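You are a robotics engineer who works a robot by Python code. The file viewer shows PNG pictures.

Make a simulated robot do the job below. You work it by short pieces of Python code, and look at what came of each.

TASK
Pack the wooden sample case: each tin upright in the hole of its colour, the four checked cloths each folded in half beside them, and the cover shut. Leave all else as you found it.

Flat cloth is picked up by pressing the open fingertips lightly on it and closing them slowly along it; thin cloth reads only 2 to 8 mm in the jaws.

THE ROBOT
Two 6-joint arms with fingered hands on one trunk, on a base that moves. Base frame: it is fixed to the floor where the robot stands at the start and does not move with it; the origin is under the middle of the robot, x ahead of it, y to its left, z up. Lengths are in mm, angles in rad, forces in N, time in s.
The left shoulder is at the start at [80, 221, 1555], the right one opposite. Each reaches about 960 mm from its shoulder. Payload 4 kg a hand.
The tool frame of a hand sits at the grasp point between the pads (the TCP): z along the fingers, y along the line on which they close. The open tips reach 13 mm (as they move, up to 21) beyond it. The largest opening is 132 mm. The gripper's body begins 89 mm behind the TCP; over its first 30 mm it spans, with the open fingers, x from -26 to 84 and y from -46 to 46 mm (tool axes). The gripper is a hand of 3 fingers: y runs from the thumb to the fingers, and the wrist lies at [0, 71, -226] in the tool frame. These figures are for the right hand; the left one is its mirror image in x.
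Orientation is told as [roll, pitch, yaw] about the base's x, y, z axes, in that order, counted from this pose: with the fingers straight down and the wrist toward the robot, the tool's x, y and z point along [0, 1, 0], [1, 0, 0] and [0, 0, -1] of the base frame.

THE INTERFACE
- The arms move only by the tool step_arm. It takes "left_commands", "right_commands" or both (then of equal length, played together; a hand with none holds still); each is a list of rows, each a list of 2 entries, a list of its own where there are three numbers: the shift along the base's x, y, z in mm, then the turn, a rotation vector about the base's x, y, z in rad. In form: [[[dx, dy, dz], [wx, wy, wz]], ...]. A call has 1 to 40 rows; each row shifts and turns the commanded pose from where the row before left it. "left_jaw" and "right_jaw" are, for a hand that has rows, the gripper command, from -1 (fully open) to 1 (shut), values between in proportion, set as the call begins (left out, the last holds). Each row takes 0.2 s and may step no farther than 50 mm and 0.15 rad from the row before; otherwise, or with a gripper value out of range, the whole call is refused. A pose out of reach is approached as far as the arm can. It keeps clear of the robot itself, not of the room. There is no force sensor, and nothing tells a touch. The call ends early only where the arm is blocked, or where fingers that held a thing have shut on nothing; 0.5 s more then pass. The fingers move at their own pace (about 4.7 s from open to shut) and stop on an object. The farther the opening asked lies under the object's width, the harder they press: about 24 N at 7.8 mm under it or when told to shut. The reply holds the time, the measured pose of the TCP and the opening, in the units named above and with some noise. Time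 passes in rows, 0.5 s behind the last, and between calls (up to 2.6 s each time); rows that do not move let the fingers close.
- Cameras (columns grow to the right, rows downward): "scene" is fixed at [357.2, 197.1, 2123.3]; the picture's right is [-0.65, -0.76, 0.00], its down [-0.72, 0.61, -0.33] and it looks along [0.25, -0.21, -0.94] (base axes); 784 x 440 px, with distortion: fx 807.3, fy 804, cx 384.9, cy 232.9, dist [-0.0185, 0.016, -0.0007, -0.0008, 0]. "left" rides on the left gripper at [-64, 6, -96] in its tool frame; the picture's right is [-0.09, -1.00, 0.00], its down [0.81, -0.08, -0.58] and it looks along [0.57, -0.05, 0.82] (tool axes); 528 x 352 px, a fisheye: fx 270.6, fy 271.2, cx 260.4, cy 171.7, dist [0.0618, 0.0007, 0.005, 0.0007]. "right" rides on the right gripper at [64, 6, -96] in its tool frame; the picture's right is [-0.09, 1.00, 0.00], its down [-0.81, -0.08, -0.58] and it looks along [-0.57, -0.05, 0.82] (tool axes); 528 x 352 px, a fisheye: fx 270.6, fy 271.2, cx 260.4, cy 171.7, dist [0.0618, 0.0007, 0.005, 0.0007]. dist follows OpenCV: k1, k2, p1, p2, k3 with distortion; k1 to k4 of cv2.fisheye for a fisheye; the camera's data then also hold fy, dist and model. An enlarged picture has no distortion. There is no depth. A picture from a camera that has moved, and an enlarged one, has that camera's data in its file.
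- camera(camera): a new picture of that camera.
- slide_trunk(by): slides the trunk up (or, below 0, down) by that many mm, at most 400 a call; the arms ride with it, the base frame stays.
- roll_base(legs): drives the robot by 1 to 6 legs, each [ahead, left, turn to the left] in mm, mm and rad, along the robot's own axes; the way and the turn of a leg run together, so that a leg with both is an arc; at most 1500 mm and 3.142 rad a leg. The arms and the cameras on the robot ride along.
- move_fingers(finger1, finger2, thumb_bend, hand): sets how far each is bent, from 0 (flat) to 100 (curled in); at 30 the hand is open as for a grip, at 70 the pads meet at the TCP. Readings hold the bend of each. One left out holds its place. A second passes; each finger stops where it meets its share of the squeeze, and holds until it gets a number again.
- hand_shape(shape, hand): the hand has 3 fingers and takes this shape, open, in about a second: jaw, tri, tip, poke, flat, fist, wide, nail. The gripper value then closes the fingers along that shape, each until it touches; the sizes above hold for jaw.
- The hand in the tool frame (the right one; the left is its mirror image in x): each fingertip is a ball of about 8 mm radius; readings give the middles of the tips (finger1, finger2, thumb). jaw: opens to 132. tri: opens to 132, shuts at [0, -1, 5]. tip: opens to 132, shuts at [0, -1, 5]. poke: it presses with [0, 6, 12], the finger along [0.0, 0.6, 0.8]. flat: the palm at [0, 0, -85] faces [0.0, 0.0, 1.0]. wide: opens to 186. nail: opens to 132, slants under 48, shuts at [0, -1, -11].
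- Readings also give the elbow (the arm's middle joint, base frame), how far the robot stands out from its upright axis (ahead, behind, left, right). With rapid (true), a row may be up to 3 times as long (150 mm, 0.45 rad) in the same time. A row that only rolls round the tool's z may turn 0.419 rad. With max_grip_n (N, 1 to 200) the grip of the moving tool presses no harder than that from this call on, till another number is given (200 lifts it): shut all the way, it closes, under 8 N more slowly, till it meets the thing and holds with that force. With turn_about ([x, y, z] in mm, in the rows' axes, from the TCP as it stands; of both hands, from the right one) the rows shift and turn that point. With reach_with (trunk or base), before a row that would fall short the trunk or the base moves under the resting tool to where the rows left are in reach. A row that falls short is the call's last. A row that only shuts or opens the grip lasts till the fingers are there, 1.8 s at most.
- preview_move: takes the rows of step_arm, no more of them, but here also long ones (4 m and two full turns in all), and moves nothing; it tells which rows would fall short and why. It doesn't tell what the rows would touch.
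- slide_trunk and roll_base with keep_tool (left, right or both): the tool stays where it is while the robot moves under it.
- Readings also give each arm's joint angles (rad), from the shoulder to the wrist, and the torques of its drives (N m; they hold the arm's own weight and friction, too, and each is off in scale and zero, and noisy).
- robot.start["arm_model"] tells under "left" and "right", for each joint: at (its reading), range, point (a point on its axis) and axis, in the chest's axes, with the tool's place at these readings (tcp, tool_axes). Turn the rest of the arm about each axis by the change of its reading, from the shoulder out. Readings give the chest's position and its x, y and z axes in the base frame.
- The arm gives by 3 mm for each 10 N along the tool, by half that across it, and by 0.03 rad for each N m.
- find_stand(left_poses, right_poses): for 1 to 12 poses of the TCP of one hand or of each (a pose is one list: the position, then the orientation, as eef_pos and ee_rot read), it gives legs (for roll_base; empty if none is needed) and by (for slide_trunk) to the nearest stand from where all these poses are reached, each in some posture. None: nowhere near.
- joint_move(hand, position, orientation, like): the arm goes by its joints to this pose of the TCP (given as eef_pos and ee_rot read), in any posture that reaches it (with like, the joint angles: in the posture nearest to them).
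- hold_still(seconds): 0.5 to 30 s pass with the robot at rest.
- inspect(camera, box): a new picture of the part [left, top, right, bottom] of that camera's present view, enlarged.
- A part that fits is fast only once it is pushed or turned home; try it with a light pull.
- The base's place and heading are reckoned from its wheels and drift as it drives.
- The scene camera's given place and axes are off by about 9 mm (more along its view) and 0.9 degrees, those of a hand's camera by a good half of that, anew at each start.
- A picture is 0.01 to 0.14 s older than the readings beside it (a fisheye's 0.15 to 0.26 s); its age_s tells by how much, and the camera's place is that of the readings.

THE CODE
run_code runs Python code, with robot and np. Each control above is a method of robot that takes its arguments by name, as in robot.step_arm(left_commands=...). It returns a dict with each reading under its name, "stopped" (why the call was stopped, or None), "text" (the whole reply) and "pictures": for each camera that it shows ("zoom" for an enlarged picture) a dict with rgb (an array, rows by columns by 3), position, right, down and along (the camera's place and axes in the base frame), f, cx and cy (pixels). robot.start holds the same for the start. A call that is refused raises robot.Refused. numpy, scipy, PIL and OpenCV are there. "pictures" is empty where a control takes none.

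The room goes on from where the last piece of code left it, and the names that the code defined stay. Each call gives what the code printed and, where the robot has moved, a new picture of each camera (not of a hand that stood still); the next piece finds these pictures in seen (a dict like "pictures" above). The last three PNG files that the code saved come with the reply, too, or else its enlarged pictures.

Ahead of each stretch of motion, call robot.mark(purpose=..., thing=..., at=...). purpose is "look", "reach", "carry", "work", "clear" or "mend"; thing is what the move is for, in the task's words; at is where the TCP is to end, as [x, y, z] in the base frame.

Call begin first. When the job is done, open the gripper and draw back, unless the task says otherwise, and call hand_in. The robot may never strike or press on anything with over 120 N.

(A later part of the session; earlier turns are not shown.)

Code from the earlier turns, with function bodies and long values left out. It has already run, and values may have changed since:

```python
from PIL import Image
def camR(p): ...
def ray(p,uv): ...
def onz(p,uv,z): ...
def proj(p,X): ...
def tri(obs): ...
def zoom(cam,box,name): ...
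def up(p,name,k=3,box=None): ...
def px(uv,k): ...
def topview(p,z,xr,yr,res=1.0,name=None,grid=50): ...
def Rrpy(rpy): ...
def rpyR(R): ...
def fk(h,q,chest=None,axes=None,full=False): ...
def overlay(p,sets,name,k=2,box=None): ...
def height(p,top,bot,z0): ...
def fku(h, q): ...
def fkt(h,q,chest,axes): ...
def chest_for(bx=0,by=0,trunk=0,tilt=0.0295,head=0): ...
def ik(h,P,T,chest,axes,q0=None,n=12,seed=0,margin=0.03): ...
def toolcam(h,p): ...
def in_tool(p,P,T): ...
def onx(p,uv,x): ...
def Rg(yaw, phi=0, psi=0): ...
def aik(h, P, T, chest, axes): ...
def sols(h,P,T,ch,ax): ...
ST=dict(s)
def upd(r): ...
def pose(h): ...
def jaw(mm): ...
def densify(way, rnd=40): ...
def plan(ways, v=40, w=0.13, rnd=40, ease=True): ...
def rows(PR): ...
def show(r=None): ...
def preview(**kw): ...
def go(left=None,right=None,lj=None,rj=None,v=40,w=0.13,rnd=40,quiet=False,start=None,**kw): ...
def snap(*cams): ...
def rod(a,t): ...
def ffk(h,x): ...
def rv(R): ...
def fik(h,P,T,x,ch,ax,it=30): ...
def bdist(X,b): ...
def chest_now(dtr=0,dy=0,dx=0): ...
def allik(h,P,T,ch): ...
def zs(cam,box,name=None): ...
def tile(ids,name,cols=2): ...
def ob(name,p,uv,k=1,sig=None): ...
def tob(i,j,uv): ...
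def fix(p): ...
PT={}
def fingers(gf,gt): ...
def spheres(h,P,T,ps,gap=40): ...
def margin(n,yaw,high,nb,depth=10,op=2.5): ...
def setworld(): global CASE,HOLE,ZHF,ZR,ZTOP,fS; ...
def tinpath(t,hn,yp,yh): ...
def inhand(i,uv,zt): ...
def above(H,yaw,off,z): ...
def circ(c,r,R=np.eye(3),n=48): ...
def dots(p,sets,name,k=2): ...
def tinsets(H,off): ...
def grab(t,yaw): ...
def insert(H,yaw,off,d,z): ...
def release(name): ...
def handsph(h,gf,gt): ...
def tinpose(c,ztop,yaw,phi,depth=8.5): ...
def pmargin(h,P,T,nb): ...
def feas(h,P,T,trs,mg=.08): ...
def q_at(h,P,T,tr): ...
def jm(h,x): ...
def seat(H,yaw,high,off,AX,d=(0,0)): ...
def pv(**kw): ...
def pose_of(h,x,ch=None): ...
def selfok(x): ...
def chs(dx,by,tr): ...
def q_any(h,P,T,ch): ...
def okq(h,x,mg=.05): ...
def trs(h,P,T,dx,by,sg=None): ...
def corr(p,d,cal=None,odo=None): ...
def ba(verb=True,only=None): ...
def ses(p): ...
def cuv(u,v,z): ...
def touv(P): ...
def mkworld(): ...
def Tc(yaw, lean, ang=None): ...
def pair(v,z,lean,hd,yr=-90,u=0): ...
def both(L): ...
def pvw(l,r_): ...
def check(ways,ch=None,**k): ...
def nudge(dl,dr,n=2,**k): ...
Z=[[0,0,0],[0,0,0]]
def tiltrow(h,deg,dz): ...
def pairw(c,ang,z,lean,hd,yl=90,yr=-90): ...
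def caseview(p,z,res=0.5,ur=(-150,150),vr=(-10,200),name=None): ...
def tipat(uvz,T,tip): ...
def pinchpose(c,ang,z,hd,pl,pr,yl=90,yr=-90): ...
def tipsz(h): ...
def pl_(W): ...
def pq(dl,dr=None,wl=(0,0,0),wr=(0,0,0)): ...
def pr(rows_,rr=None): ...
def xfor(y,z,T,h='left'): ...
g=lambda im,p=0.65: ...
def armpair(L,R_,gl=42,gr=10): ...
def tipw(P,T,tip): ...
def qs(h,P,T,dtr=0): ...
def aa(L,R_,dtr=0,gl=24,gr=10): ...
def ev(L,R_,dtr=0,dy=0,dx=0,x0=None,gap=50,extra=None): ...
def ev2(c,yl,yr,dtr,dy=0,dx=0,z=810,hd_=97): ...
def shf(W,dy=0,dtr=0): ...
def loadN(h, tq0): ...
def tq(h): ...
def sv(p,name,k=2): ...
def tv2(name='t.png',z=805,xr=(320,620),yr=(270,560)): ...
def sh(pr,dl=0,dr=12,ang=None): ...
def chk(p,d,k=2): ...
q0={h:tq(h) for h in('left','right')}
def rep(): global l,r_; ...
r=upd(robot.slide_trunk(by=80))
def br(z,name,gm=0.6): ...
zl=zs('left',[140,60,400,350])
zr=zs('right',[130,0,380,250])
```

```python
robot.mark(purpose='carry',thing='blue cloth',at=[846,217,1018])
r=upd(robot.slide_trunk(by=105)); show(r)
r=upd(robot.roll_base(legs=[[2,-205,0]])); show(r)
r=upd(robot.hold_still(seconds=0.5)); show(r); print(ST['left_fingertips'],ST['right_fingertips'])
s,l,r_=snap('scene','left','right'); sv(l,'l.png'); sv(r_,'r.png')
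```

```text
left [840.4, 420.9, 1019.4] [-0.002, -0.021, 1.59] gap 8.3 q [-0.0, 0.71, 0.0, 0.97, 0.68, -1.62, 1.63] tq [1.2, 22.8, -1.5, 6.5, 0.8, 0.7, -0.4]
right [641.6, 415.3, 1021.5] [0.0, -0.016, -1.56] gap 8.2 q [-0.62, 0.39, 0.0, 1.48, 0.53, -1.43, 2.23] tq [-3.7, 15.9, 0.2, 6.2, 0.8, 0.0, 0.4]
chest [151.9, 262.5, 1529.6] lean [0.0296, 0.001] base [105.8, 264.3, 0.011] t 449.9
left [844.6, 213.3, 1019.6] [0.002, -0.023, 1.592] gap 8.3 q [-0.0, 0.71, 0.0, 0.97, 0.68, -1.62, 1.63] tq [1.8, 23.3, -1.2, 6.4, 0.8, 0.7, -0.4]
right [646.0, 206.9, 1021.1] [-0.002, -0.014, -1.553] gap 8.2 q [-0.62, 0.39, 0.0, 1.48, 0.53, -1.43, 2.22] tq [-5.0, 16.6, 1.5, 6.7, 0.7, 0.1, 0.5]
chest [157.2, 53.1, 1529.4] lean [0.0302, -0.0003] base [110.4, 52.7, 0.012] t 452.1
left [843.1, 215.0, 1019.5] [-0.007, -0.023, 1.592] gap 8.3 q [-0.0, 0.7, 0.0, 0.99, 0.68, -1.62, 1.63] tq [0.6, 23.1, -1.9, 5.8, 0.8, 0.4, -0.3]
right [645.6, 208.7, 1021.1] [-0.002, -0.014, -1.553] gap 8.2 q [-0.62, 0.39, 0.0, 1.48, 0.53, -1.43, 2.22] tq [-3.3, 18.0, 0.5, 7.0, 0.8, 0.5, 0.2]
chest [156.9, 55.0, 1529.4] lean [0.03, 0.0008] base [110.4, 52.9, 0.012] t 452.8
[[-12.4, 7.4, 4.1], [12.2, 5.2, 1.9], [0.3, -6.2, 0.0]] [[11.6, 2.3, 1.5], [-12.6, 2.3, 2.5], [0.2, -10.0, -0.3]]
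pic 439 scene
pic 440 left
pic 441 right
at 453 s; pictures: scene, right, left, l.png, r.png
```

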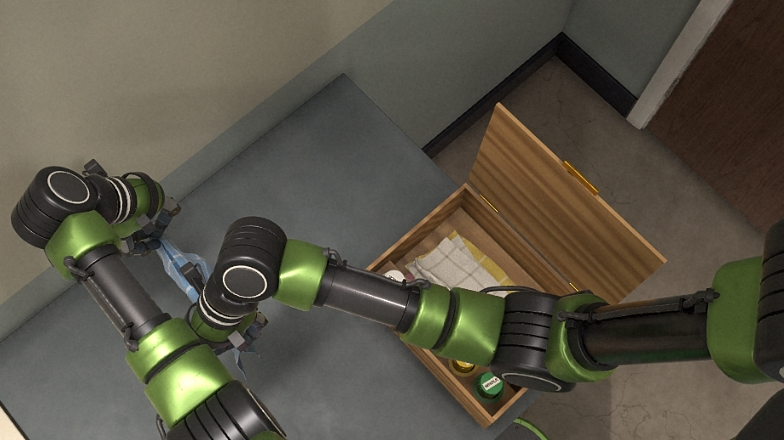

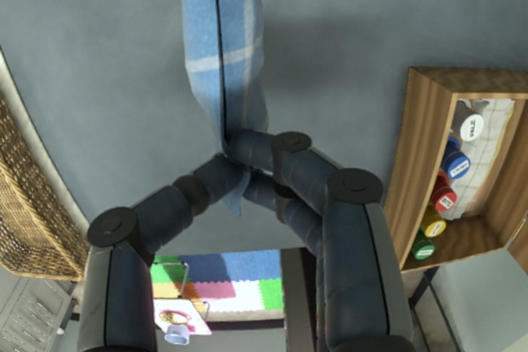

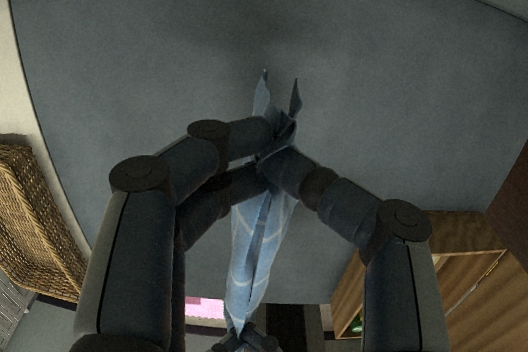

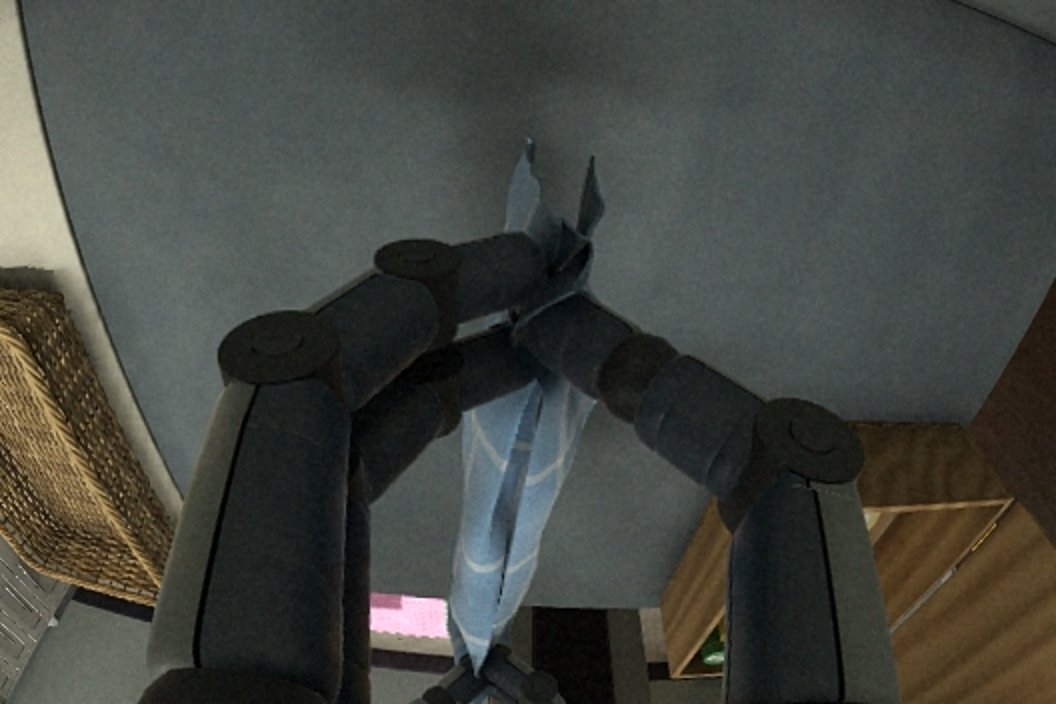

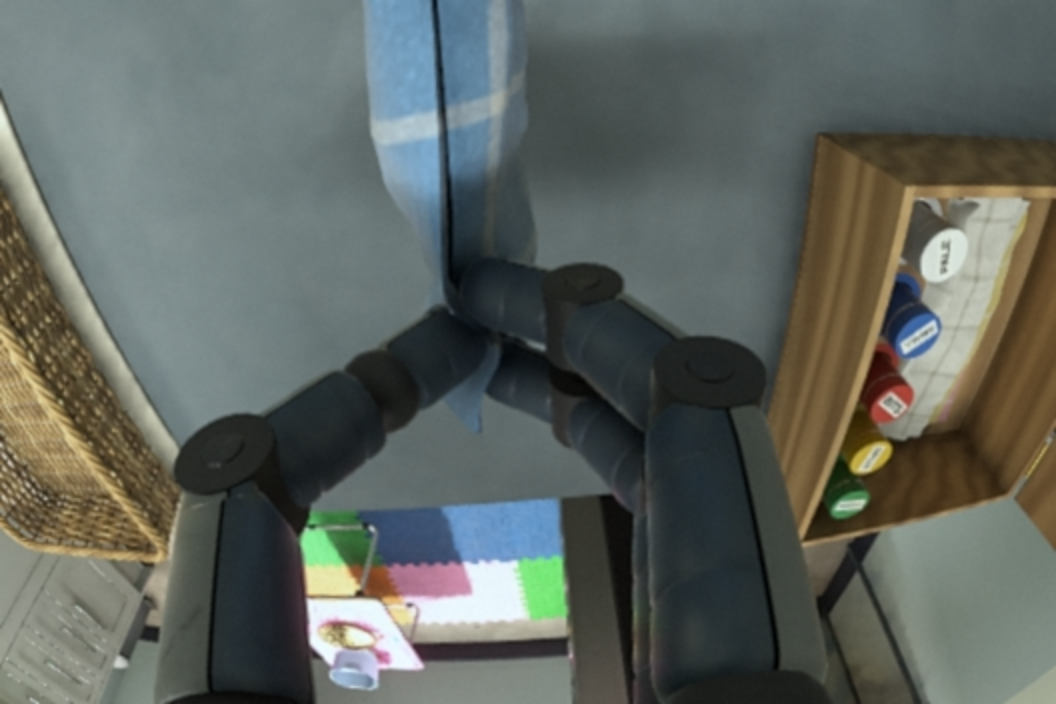

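```python
hd=97; U=0
C0=[pairw((620,130),2,1022,0,98),pairw((505,50),2.4,1025,0,hd)]
C=[pair(190,1030,0,hd,u=U),pair(95,1026,10,hd,u=U),pair(36,984,24,hd,u=U),pair(22,934,26,hd,u=U)]
LY=[pair(22,921,26,hd,u=U),pair(39,897,21,hd,u=U),pair(61,878,14,hd,u=U),pair(91,859,5,hd,u=U)]
TT=[pair(97,869,2,hd,u=U)]
RT=[pair(100,878,1,hd,u=U),pair(108,892,0,hd,u=U),pair(120,916,0,hd,u=U),pair(135,965,4,hd,u=U)]
L,R_=both(C0+C+LY+TT)
print(pvw(L,R_))
check({'left':[pose('left')]+L,'right':[pose('right')]+R_},gap=10)
for w in C+LY+TT: print(ev(*w,gap=10))
print(ev(*TT[0],gap=27))
```

```text
every row is in reach
left n 20 ikerr 0.1 margin(j,row) (0.31, 5, 4) step 0.17 end [-0.74, 0.32, 1.13, 0.6, -0.97, 2.1] {'wallF': (25, 39, 19), 'wallR': (14, 52, 17), 'lid': (5, 58, 16), 'room': (29, 16, 0), 'rack': (30, 28, 20), 'tins': (21, 39, 20)}
right n 20 ikerr 0.1 margin(j,row) (0.1, 3, 12) step 0.18 end [0.19, -0.53, 1.97, 0.65, -1.58, 1.3] {'wallN': (25, 35, 19), 'wallR': (14, 27, 17), 'lid': (6, 29, 16), 'rack': (30, 54, 20), 'tins': (18, 58, 20)}
arm-arm 19 at row 1
 l [-0.6, 0.17, 1.81, 0.53, -1.51, 2.29] e0 elb[308, 220, 1162] {} r [-0.3, -0.55, 2.44, 0.66, -1.63, 1.96] e0 elb[74, -216, 1192] {} aa 71
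 l [-0.7, 0.25, 1.65, 0.62, -1.27, 2.3] e0 elb[324, 194, 1170] {} r [0.02, -0.57, 2.47, 0.55, -1.85, 1.68] e0 elb[60, -164, 1196] {} aa 71
 l [-0.71, 0.25, 1.42, 0.92, -0.97, 2.04] e0 elb[324, 192, 1171] {} r [0.03, -0.58, 2.35, 0.28, -1.75, 1.56] e0 elb[55, -163, 1199] {} aa 71
 l [-0.72, 0.29, 1.21, 1.07, -0.85, 1.83] e0 elb[333, 183, 1176] {} r [0.06, -0.58, 2.2, 0.25, -1.61, 1.49] e0 elb[56, -157, 1198] {} aa 71
 l [-0.72, 0.3, 1.16, 1.1, -0.83, 1.78] e0 elb[335, 181, 1177] {} r [0.06, -0.58, 2.16, 0.25, -1.58, 1.48] e0 elb[57, -157, 1197] {} aa 71
 l [-0.72, 0.3, 1.12, 1.02, -0.83, 1.82] e0 elb[337, 180, 1178] {} r [0.08, -0.57, 2.09, 0.33, -1.54, 1.44] e0 elb[61, -154, 1195] {} aa 71
 l [-0.72, 0.31, 1.1, 0.87, -0.86, 1.91] e0 elb[338, 178, 1178] {} r [0.12, -0.55, 2.03, 0.45, -1.53, 1.38] e0 elb[66, -148, 1193] {'lid': 26} aa 71
 l [-0.73, 0.32, 1.08, 0.68, -0.91, 2.02] e0 elb[340, 175, 1180] {} r [0.16, -0.53, 1.95, 0.6, -1.53, 1.31] e0 elb[73, -142, 1190] {'lid': 17} aa 71
 l [-0.74, 0.32, 1.13, 0.6, -0.97, 2.1] e0 elb[339, 174, 1180] {} r [0.19, -0.53, 1.97, 0.65, -1.58, 1.3] e0 elb[73, -137, 1190] {'lid': 12} aa 71
 l [-0.74, 0.32, 1.13, 0.6, -0.97, 2.1] e0 elb[339, 174, 1180] {} r [0.19, -0.53, 1.97, 0.65, -1.58, 1.3] e0 elb[73, -137, 1190] {'lid': 12} aa 71
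at 453 s; pictures: scene
```

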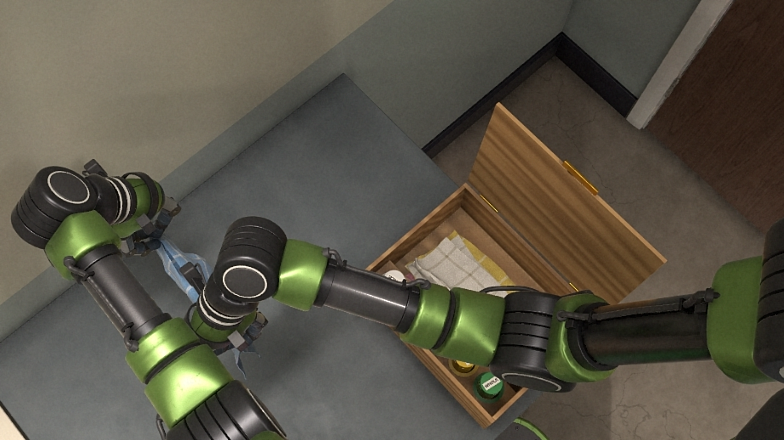

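```python
robot.mark(purpose='carry',thing='blue cloth',at=cuv(hd+U,22,934).round().tolist())
L,R_=both(C0); go(left=L,right=R_,v=24,w=0.1,rnd=60)
s,l,r_=snap('scene','left','right'); sv(l,'l.png'); sv(r_,'r.png'); print(ST['left_fingertips'],ST['right_fingertips'])
```

```text
left [603.0, 53.6, 1026.7] [-0.003, -0.003, 1.613] gap 8.3 q [-0.39, 0.1, 0.0, 1.88, 0.61, -1.62, 2.13] tq [0.8, 11.8, -1.4, 6.2, 0.8, 0.2, 0.0]
right [410.0, 43.0, 1026.7] [0.0, 0.004, -1.532] gap 8.1 q [-0.63, -0.37, 0.0, 2.33, 0.55, -1.5, 2.26] tq [-1.9, 3.9, 0.7, 7.4, 0.2, 0.7, 0.3]
chest [153.7, 53.6, 1529.4] lean [0.0279, -0.0001] base [110.4, 52.9, 0.012] t 456.4
 err left [ 1.1 -0.5  1.7] [0.003, -0.003, 0.0] rows 14
 err right [ 1.9 -2.9  1.7] [0.004, 0.0, -0.003] rows 14
pic 442 scene
pic 443 left
pic 444 right
[[-12.4, 7.4, 4.1], [12.2, 5.2, 1.9], [0.3, -6.2, 0.0]] [[11.6, 2.3, 1.5], [-12.6, 2.3, 2.5], [0.2, -10.0, -0.3]]
at 457 s; pictures: scene, right, left, l.png, r.png
```

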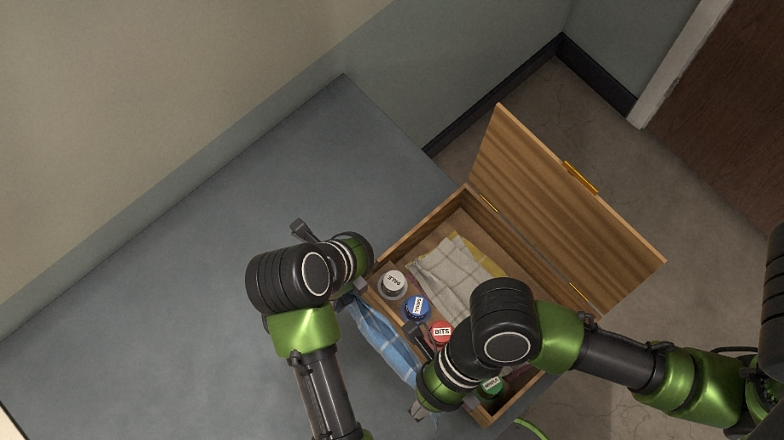

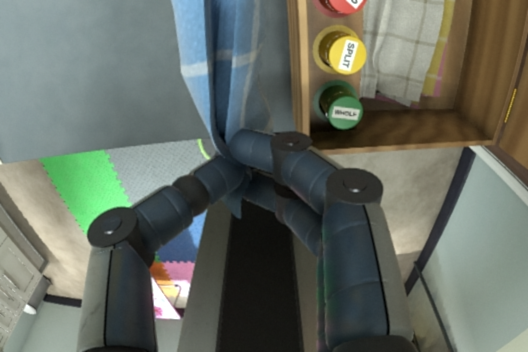

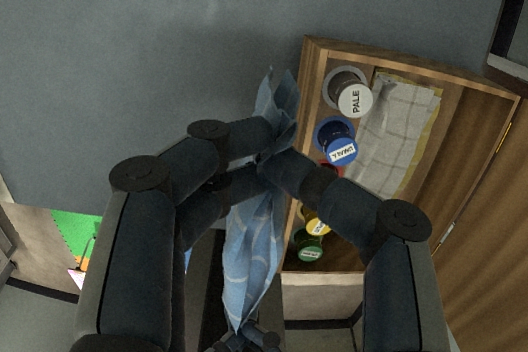

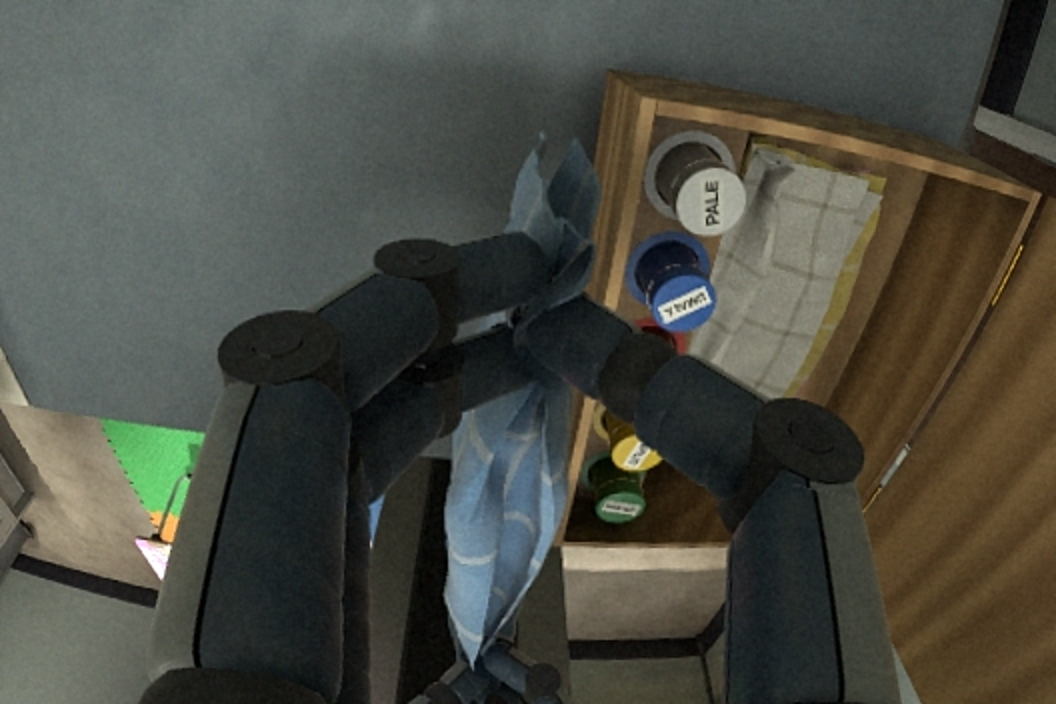

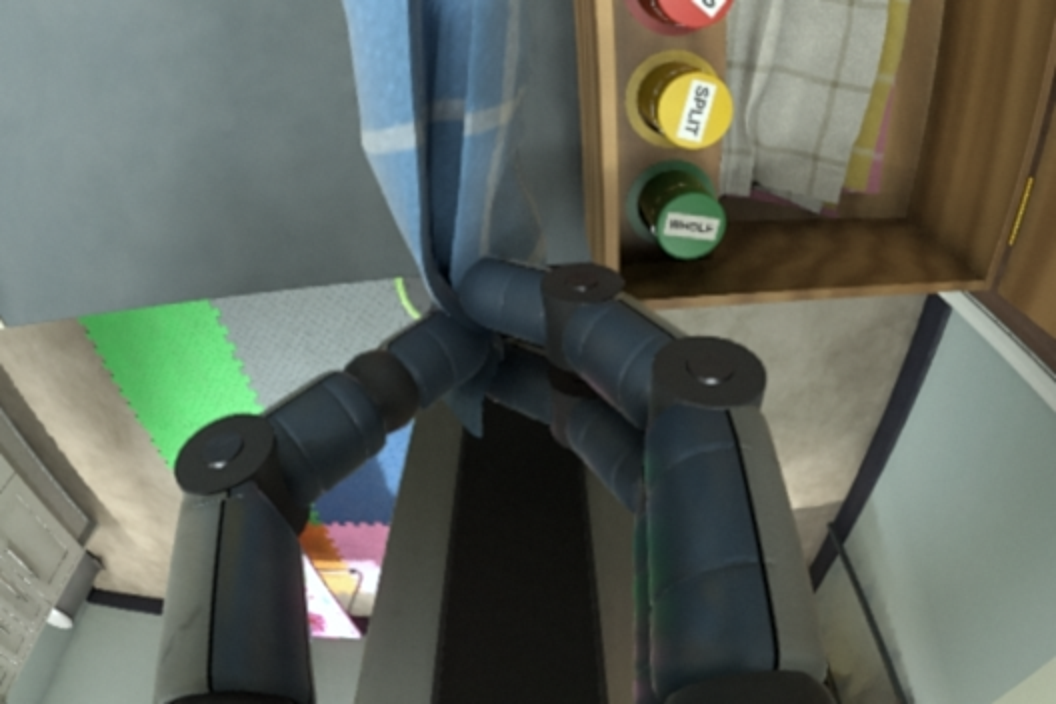

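```python
l,r_=snap('left','right')
chk(l,{'kFLt':((642,97),900.3,PT['kFLt']),'sw':((711,201),896.7,PT['sw']),'sb':((685,303),896.5,PT['sb']),'sg':((620,507),896.5,PT['hg']),'kFRt':((1041,193),900.3,PT['kFRt'])})
chk(r_,{'sy':((696,110),896.5,PT['sy']),'sg':((690,226),896.5,PT['hg']),'kNRt':((994,289),900.3,cuv(-152.7,-7,900))})
sv(l,'l.png')
```

```text
pic 445 left
pic 446 right
kFLt [637.1  12.7 900.3] [-2.9  0.9]
sw [597.  -30.5 896.7] [-2.1  1.4]
sb [542.4 -33.8 896.5] [-1.1  0.7]
sg [381.  -40.7 896.5] [ 1.7 -0.6]
kFRt [ 648.7 -225.7  900.3] [-1.2  2.2]
sy [438.1 -37.8 896.5] [2.1 1.4]
sg [383.1 -40.2 896.5] [ 3.7 -0.1]
kNRt [ 350.  -243.3  900.3] [ 4.6 -3. ]
at 457 s; pictures: l.png
```

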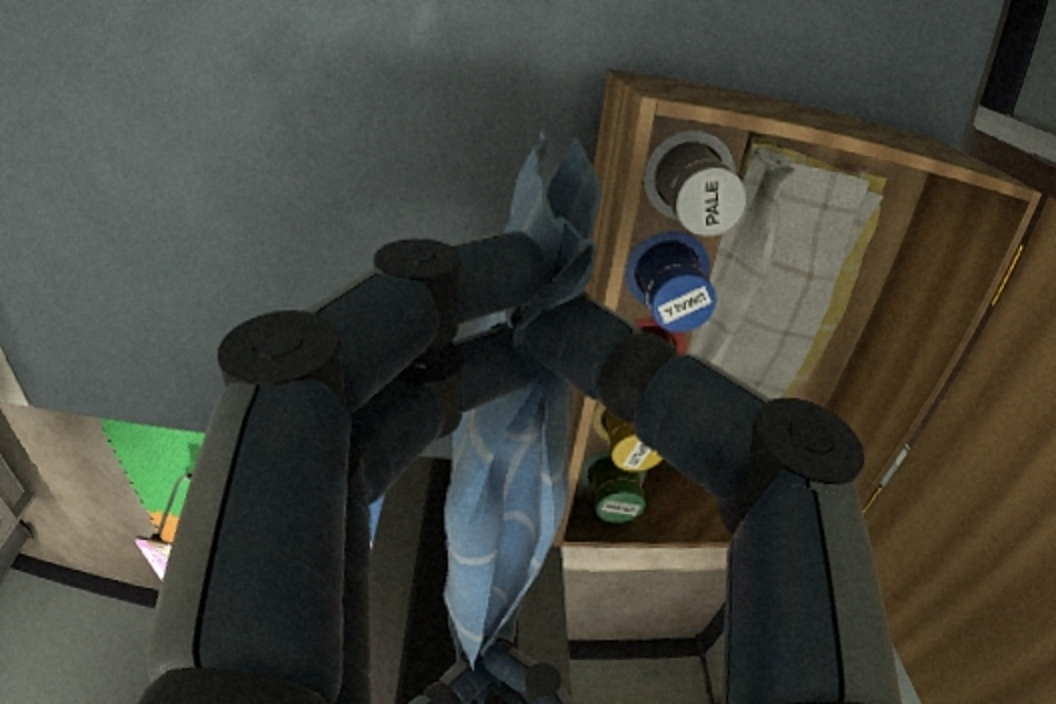

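```python
hd=94
C=[pair(190,1030,0,hd,u=U),pair(95,1026,10,hd,u=U),pair(37,984,24,hd,u=U),pair(24,934,26,hd,u=U)]
L,R_=both(C); print(pvw(L,R_)); go(left=L,right=R_,v=24,w=0.1)
s,l,r_=snap('scene','left','right'); br(l,'l0.png'); sv(l,'l.png'); sv(r_,'r.png'); z=zs('scene',[380,160,640,420],'s.png'); print(ST['left_fingertips'],ST['right_fingertips'])
```

```text
every row is in reach
left [590.7, -199.3, 933.1] [0.0, 0.459, 1.611] gap 6.9 q [-0.72, 0.28, 0.0, 1.21, 1.08, -0.85, 1.82] tq [1.1, 16.2, -1.4, 5.9, 1.0, 0.1, -0.2]
right [402.0, -205.4, 932.4] [0.002, -0.457, -1.527] gap 8.1 q [0.02, -0.57, 0.0, 2.19, 0.24, -1.61, 1.52] tq [-2.5, -0.7, 0.1, 7.6, -0.3, 0.4, 0.2]
chest [153.9, 52.9, 1529.4] lean [0.028, -0.0005] base [110.4, 52.9, 0.012] t 460.8
 err left [ 0.1 -0.2 -0.9] [-0.005, -0.0, -0.001] rows 14
 err right [-0.7  1.5 -1.6] [-0.003, -0.002, 0.003] rows 14
pic 447 scene
pic 448 left
pic 449 right
zoom 450 scene [380, 160, 640, 420] (443, 784, 3) 1367.1
[[-12.4, 7.4, 4.1], [12.2, 5.2, 1.9], [0.3, -6.2, 0.0]] [[11.6, 2.3, 1.5], [-12.6, 2.3, 2.5], [0.2, -10.0, -0.3]]
at 461 s; pictures: scene, right, left, l.png, r.png, s.png
```

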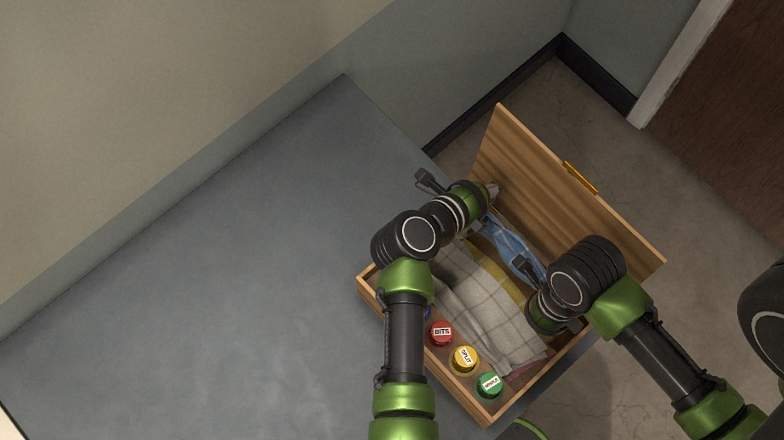

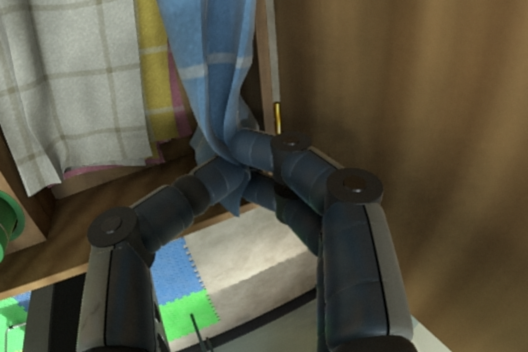

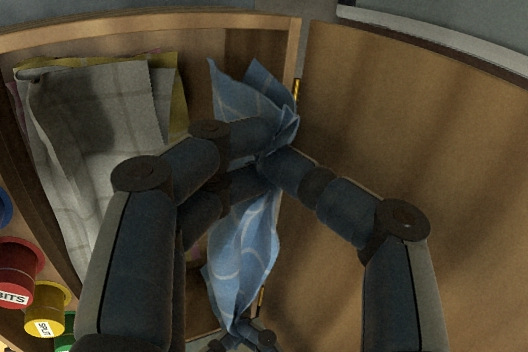

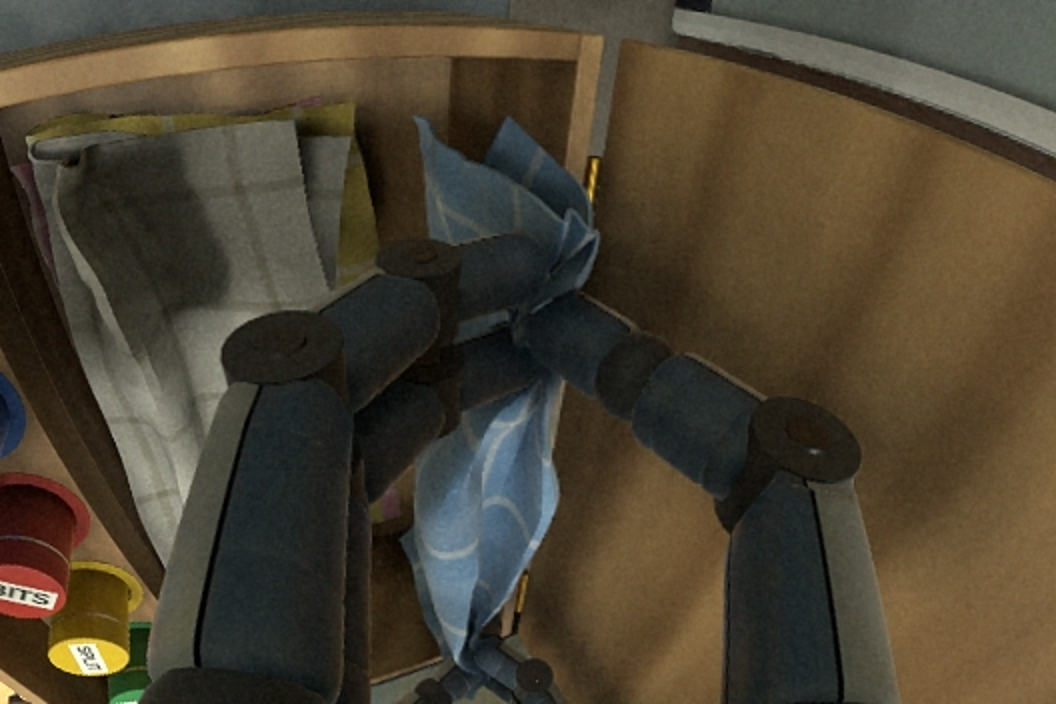

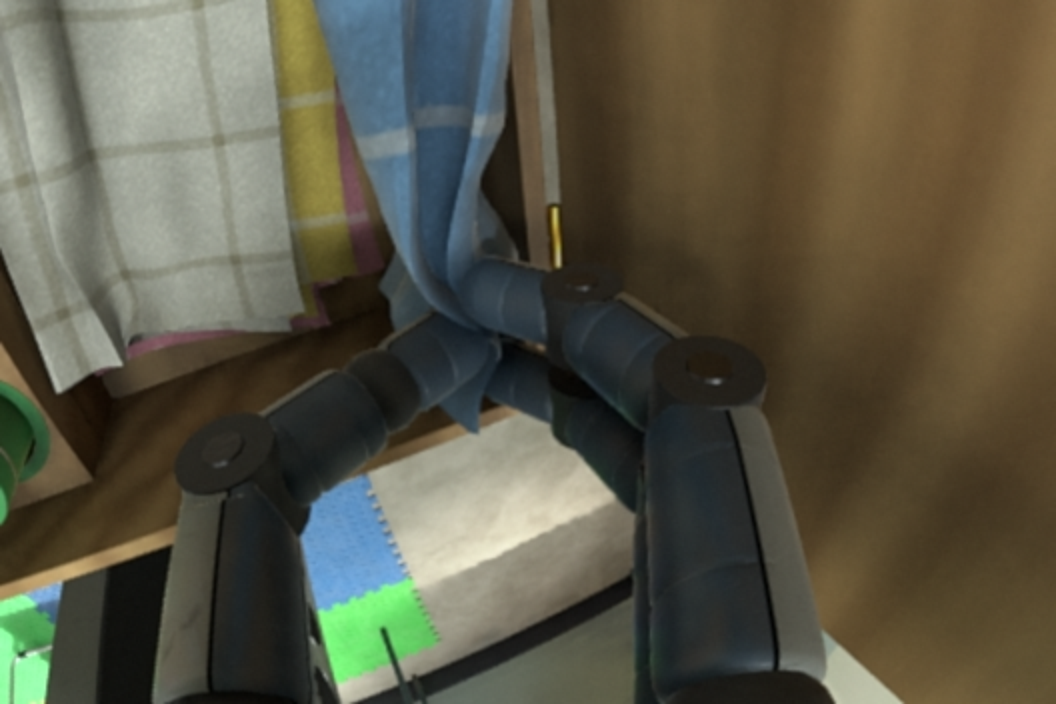

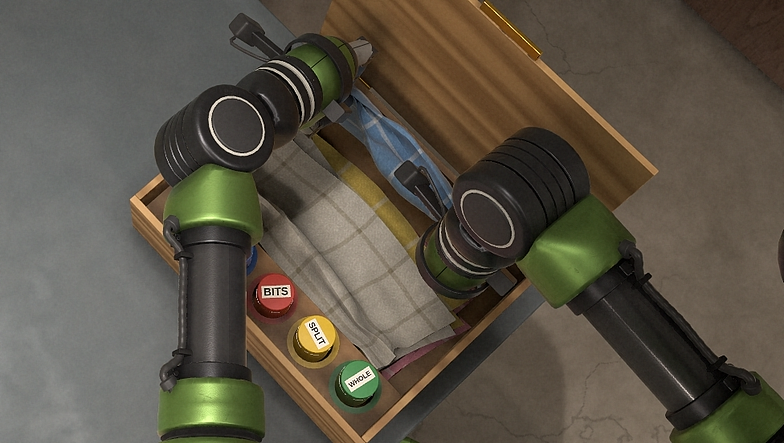

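```python
LY=[pair(24,921,26,hd,u=U),pair(40,897,21,hd,u=U),pair(62,878,14,hd,u=U),pair(92,860,5,hd,u=U)]
TT=[pair(99,869,2,hd+1.5,u=U)]
robot.mark(purpose='work',thing='blue cloth',at=TT[0][0][0].round().tolist())
L,R_=both(LY); go(left=L,right=R_,v=14,w=0.1,rnd=15)
s,l,r_=snap('scene','left','right'); br({'rgb':np.array(Image.fromarray(l['rgb']).resize((1056,704),Image.BICUBIC))},'l.png'); sv(r_,'r.png'); z=zs('scene',[380,160,640,420],'s.png'); print(ST['left_fingertips'],ST['right_fingertips'])
```

```text
left [587.3, -131.4, 860.0] [-0.004, 0.091, 1.62] gap 6.8 q [-0.73, 0.31, 0.0, 1.1, 0.68, -0.91, 2.03] tq [0.7, 15.6, -1.9, 6.2, 0.8, 0.2, -0.2]
right [399.3, -138.0, 859.3] [0.002, -0.084, -1.527] gap 7.9 q [0.14, -0.52, 0.0, 1.94, 0.61, -1.52, 1.33] tq [-3.6, 0.9, 0.7, 6.9, 0.2, 0.2, 0.2]
chest [153.9, 53.0, 1529.4] lean [0.028, -0.0005] base [110.4, 52.9, 0.012] t 464.0
 err left [-0.5 -0.2  0. ] [-0.004, -0.004, 0.008] rows 9
 err right [-0.6  1.  -0.7] [0.003, -0.002, 0.003] rows 9
pic 451 scene
pic 452 left
pic 453 right
zoom 454 scene [380, 160, 640, 420] (443, 784, 3) 1367.1
[[-12.4, 7.4, 4.1], [12.2, 5.2, 1.9], [0.3, -6.2, 0.0]] [[11.6, 2.3, 1.5], [-12.6, 2.3, 2.5], [0.2, -10.0, -0.3]]
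at 464 s; pictures: scene, right, left, l.png, r.png, s.png
```

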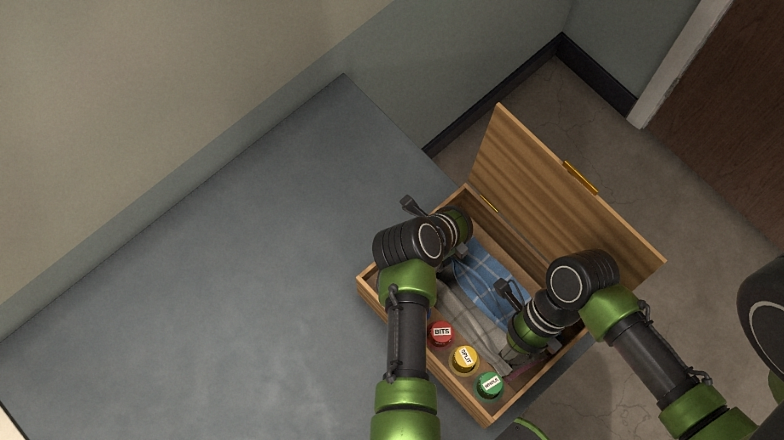

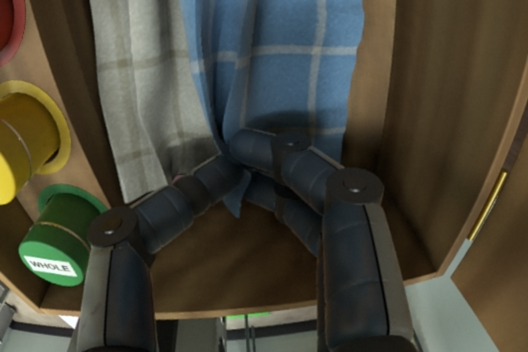

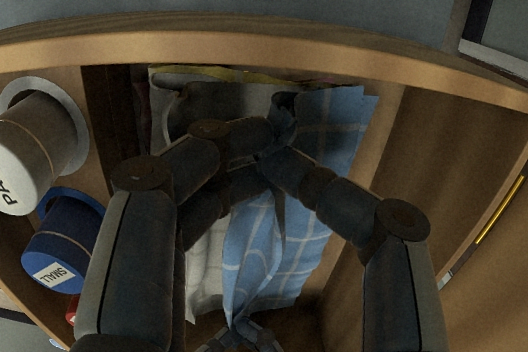

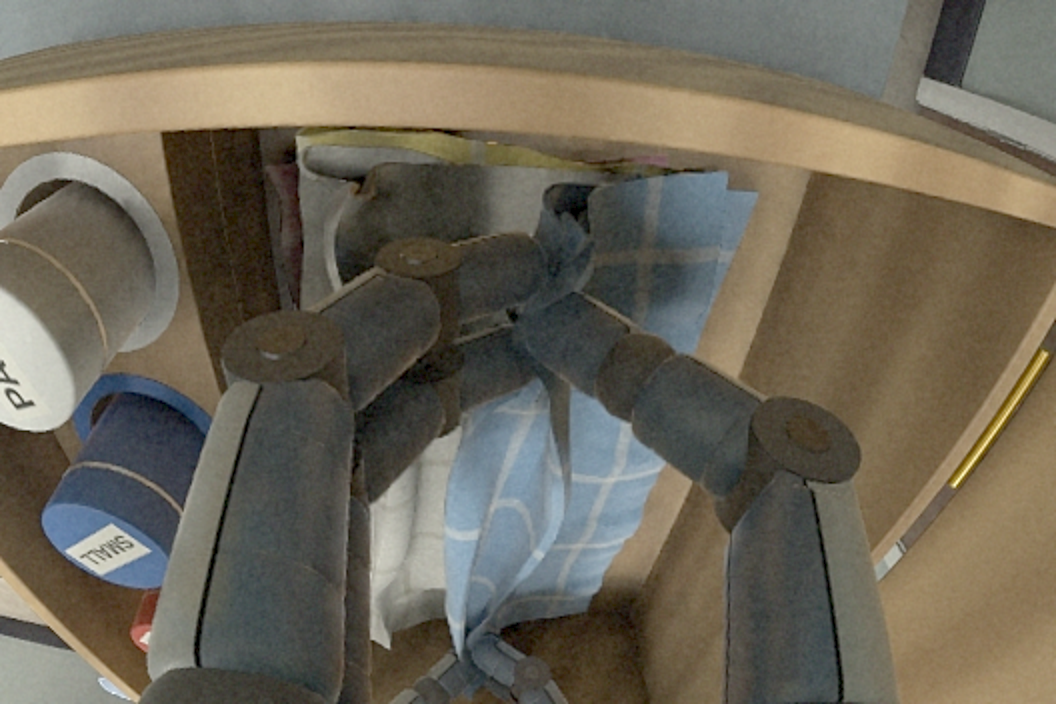

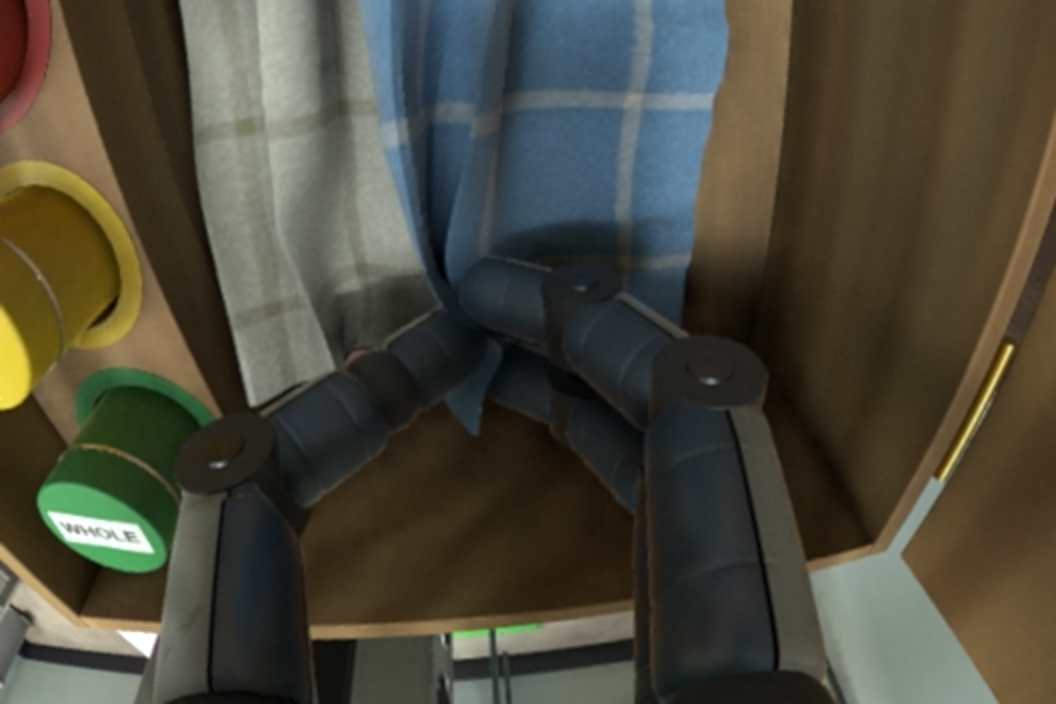

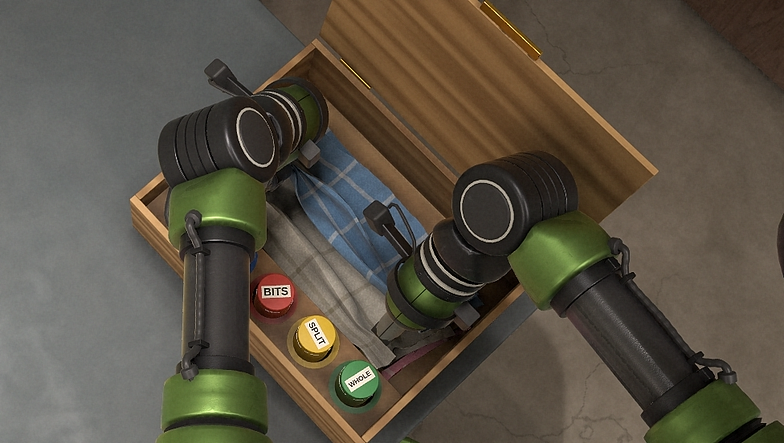

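```python
TT=[pair(103,871,1,hd+1.5,u=U)]
L,R_=both(TT); go(left=L,right=R_,v=7,rnd=5)
z1=zs('scene',[380,160,640,420],'s1.png')
robot.mark(purpose='clear',thing='blue cloth',at=cuv(hd+U,135,965).round().tolist())
r=upd(robot.step_arm(left_commands=[Z],right_commands=[Z],left_jaw=jaw(27),right_jaw=jaw(27))); show(r)
s,l,r_=snap('scene','left','right'); br({'rgb':np.array(Image.fromarray(l['rgb']).resize((1056,704),Image.BICUBIC))},'l.png'); sv(r_,'r.png'); z=zs('scene',[380,160,640,420],'s.png')
```

```text
left [588.8, -119.3, 871.1] [0.003, 0.012, 1.607] gap 6.8 q [-0.73, 0.31, 0.0, 1.14, 0.58, -1.0, 2.11] tq [0.5, 15.3, -1.6, 5.9, 0.6, 0.2, -0.0]
right [397.8, -128.3, 871.4] [-0.003, -0.021, -1.532] gap 7.9 q [0.16, -0.53, 0.0, 1.97, 0.66, -1.57, 1.33] tq [-2.1, 0.6, 0.5, 6.9, 0.2, 0.3, 0.1]
chest [154.0, 53.0, 1529.4] lean [0.0281, -0.0005] base [110.4, 52.9, 0.012] t 466.1
 err left [-0.   0.8  0.1] [0.005, 0.003, -0.005] rows 4
 err right [-0.2 -0.3  0.4] [-0.004, 0.003, -0.003] rows 4
zoom 455 scene [380, 160, 640, 420] (443, 784, 3) 1367.1
left [588.7, -119.2, 871.1] [0.003, 0.012, 1.607] gap 27.3 q [-0.73, 0.31, 0.0, 1.14, 0.58, -1.0, 2.11] tq [1.0, 16.6, -1.0, 5.8, 0.7, 0.2, -0.1]
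right [397.7, -128.2, 871.4] [-0.003, -0.021, -1.532] gap 26.9 q [0.16, -0.53, 0.0, 1.97, 0.66, -1.57, 1.33] tq [-1.4, 0.1, 0.0, 6.5, 0.2, 0.1, 0.1]
chest [153.9, 53.0, 1529.4] lean [0.028, -0.0005] base [110.4, 52.9, 0.012] t 467.0
pic 456 scene
pic 457 left
pic 458 right
zoom 459 scene [380, 160, 640, 420] (443, 784, 3) 1367.1
at 467 s; pictures: scene, right, left, l.png, r.png, s.png
```

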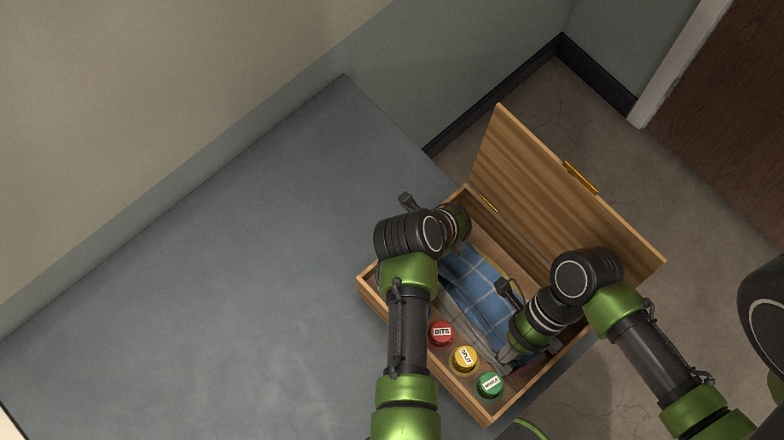

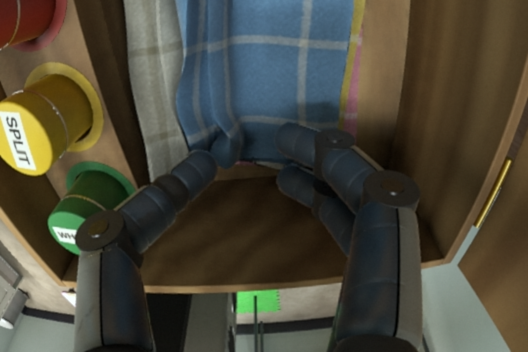

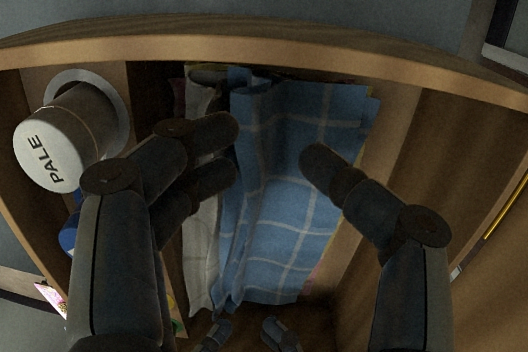

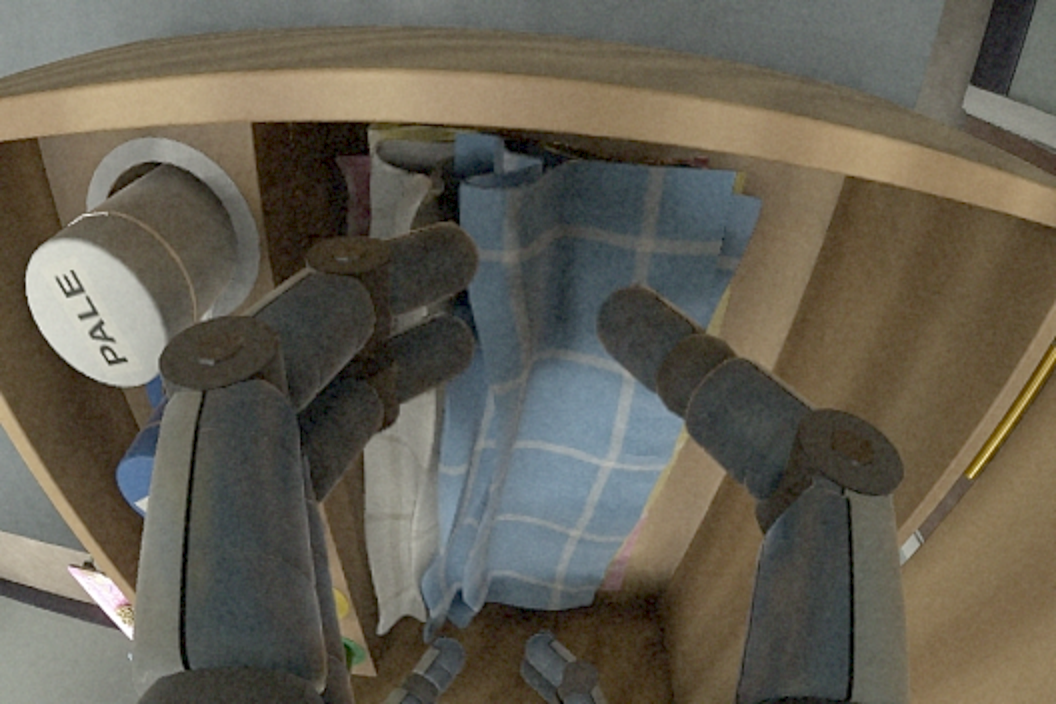

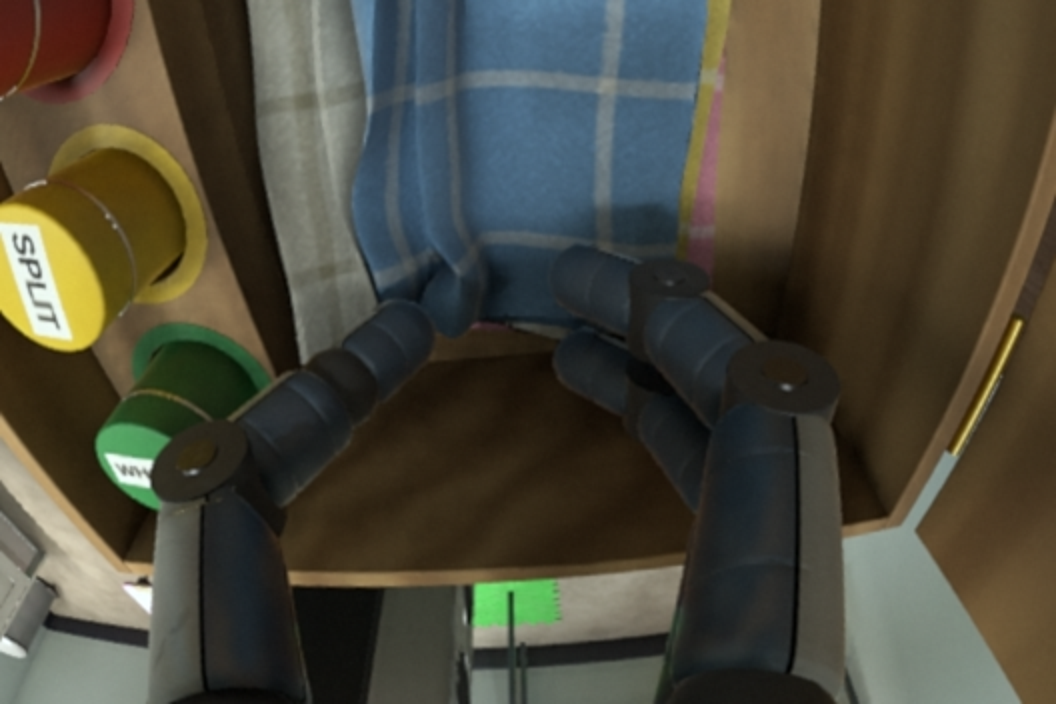

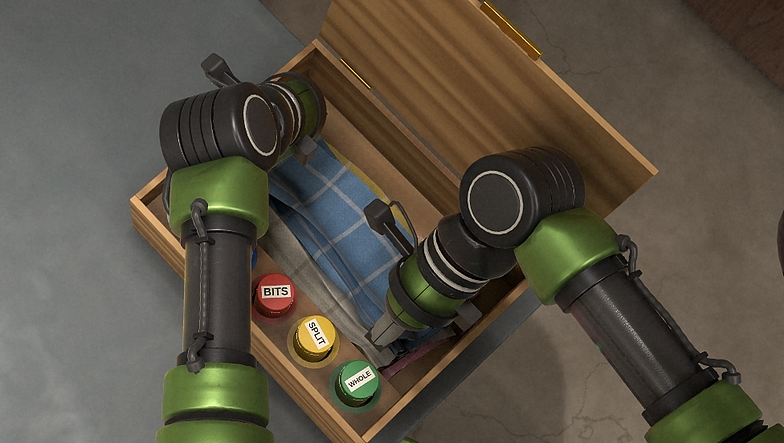

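```python
a=caseview(l,835); b=caseview(r_,835); c=caseview(z,835)
Image.fromarray(np.hstack([a,b,c])).save('c.png')
zl=zs('left',[170,50,330,210]); br(zl,'l2.png',0.5)
zr=zs('right',[130,60,290,220]); br(zr,'r2.png',0.6)
```

```text
zoom 460 left [170, 50, 330, 210] (528, 528, 3) 821.3
zoom 461 right [130, 60, 290, 220] (528, 528, 3) 804.2
at 467 s; pictures: c.png, l2.png, r2.png
```

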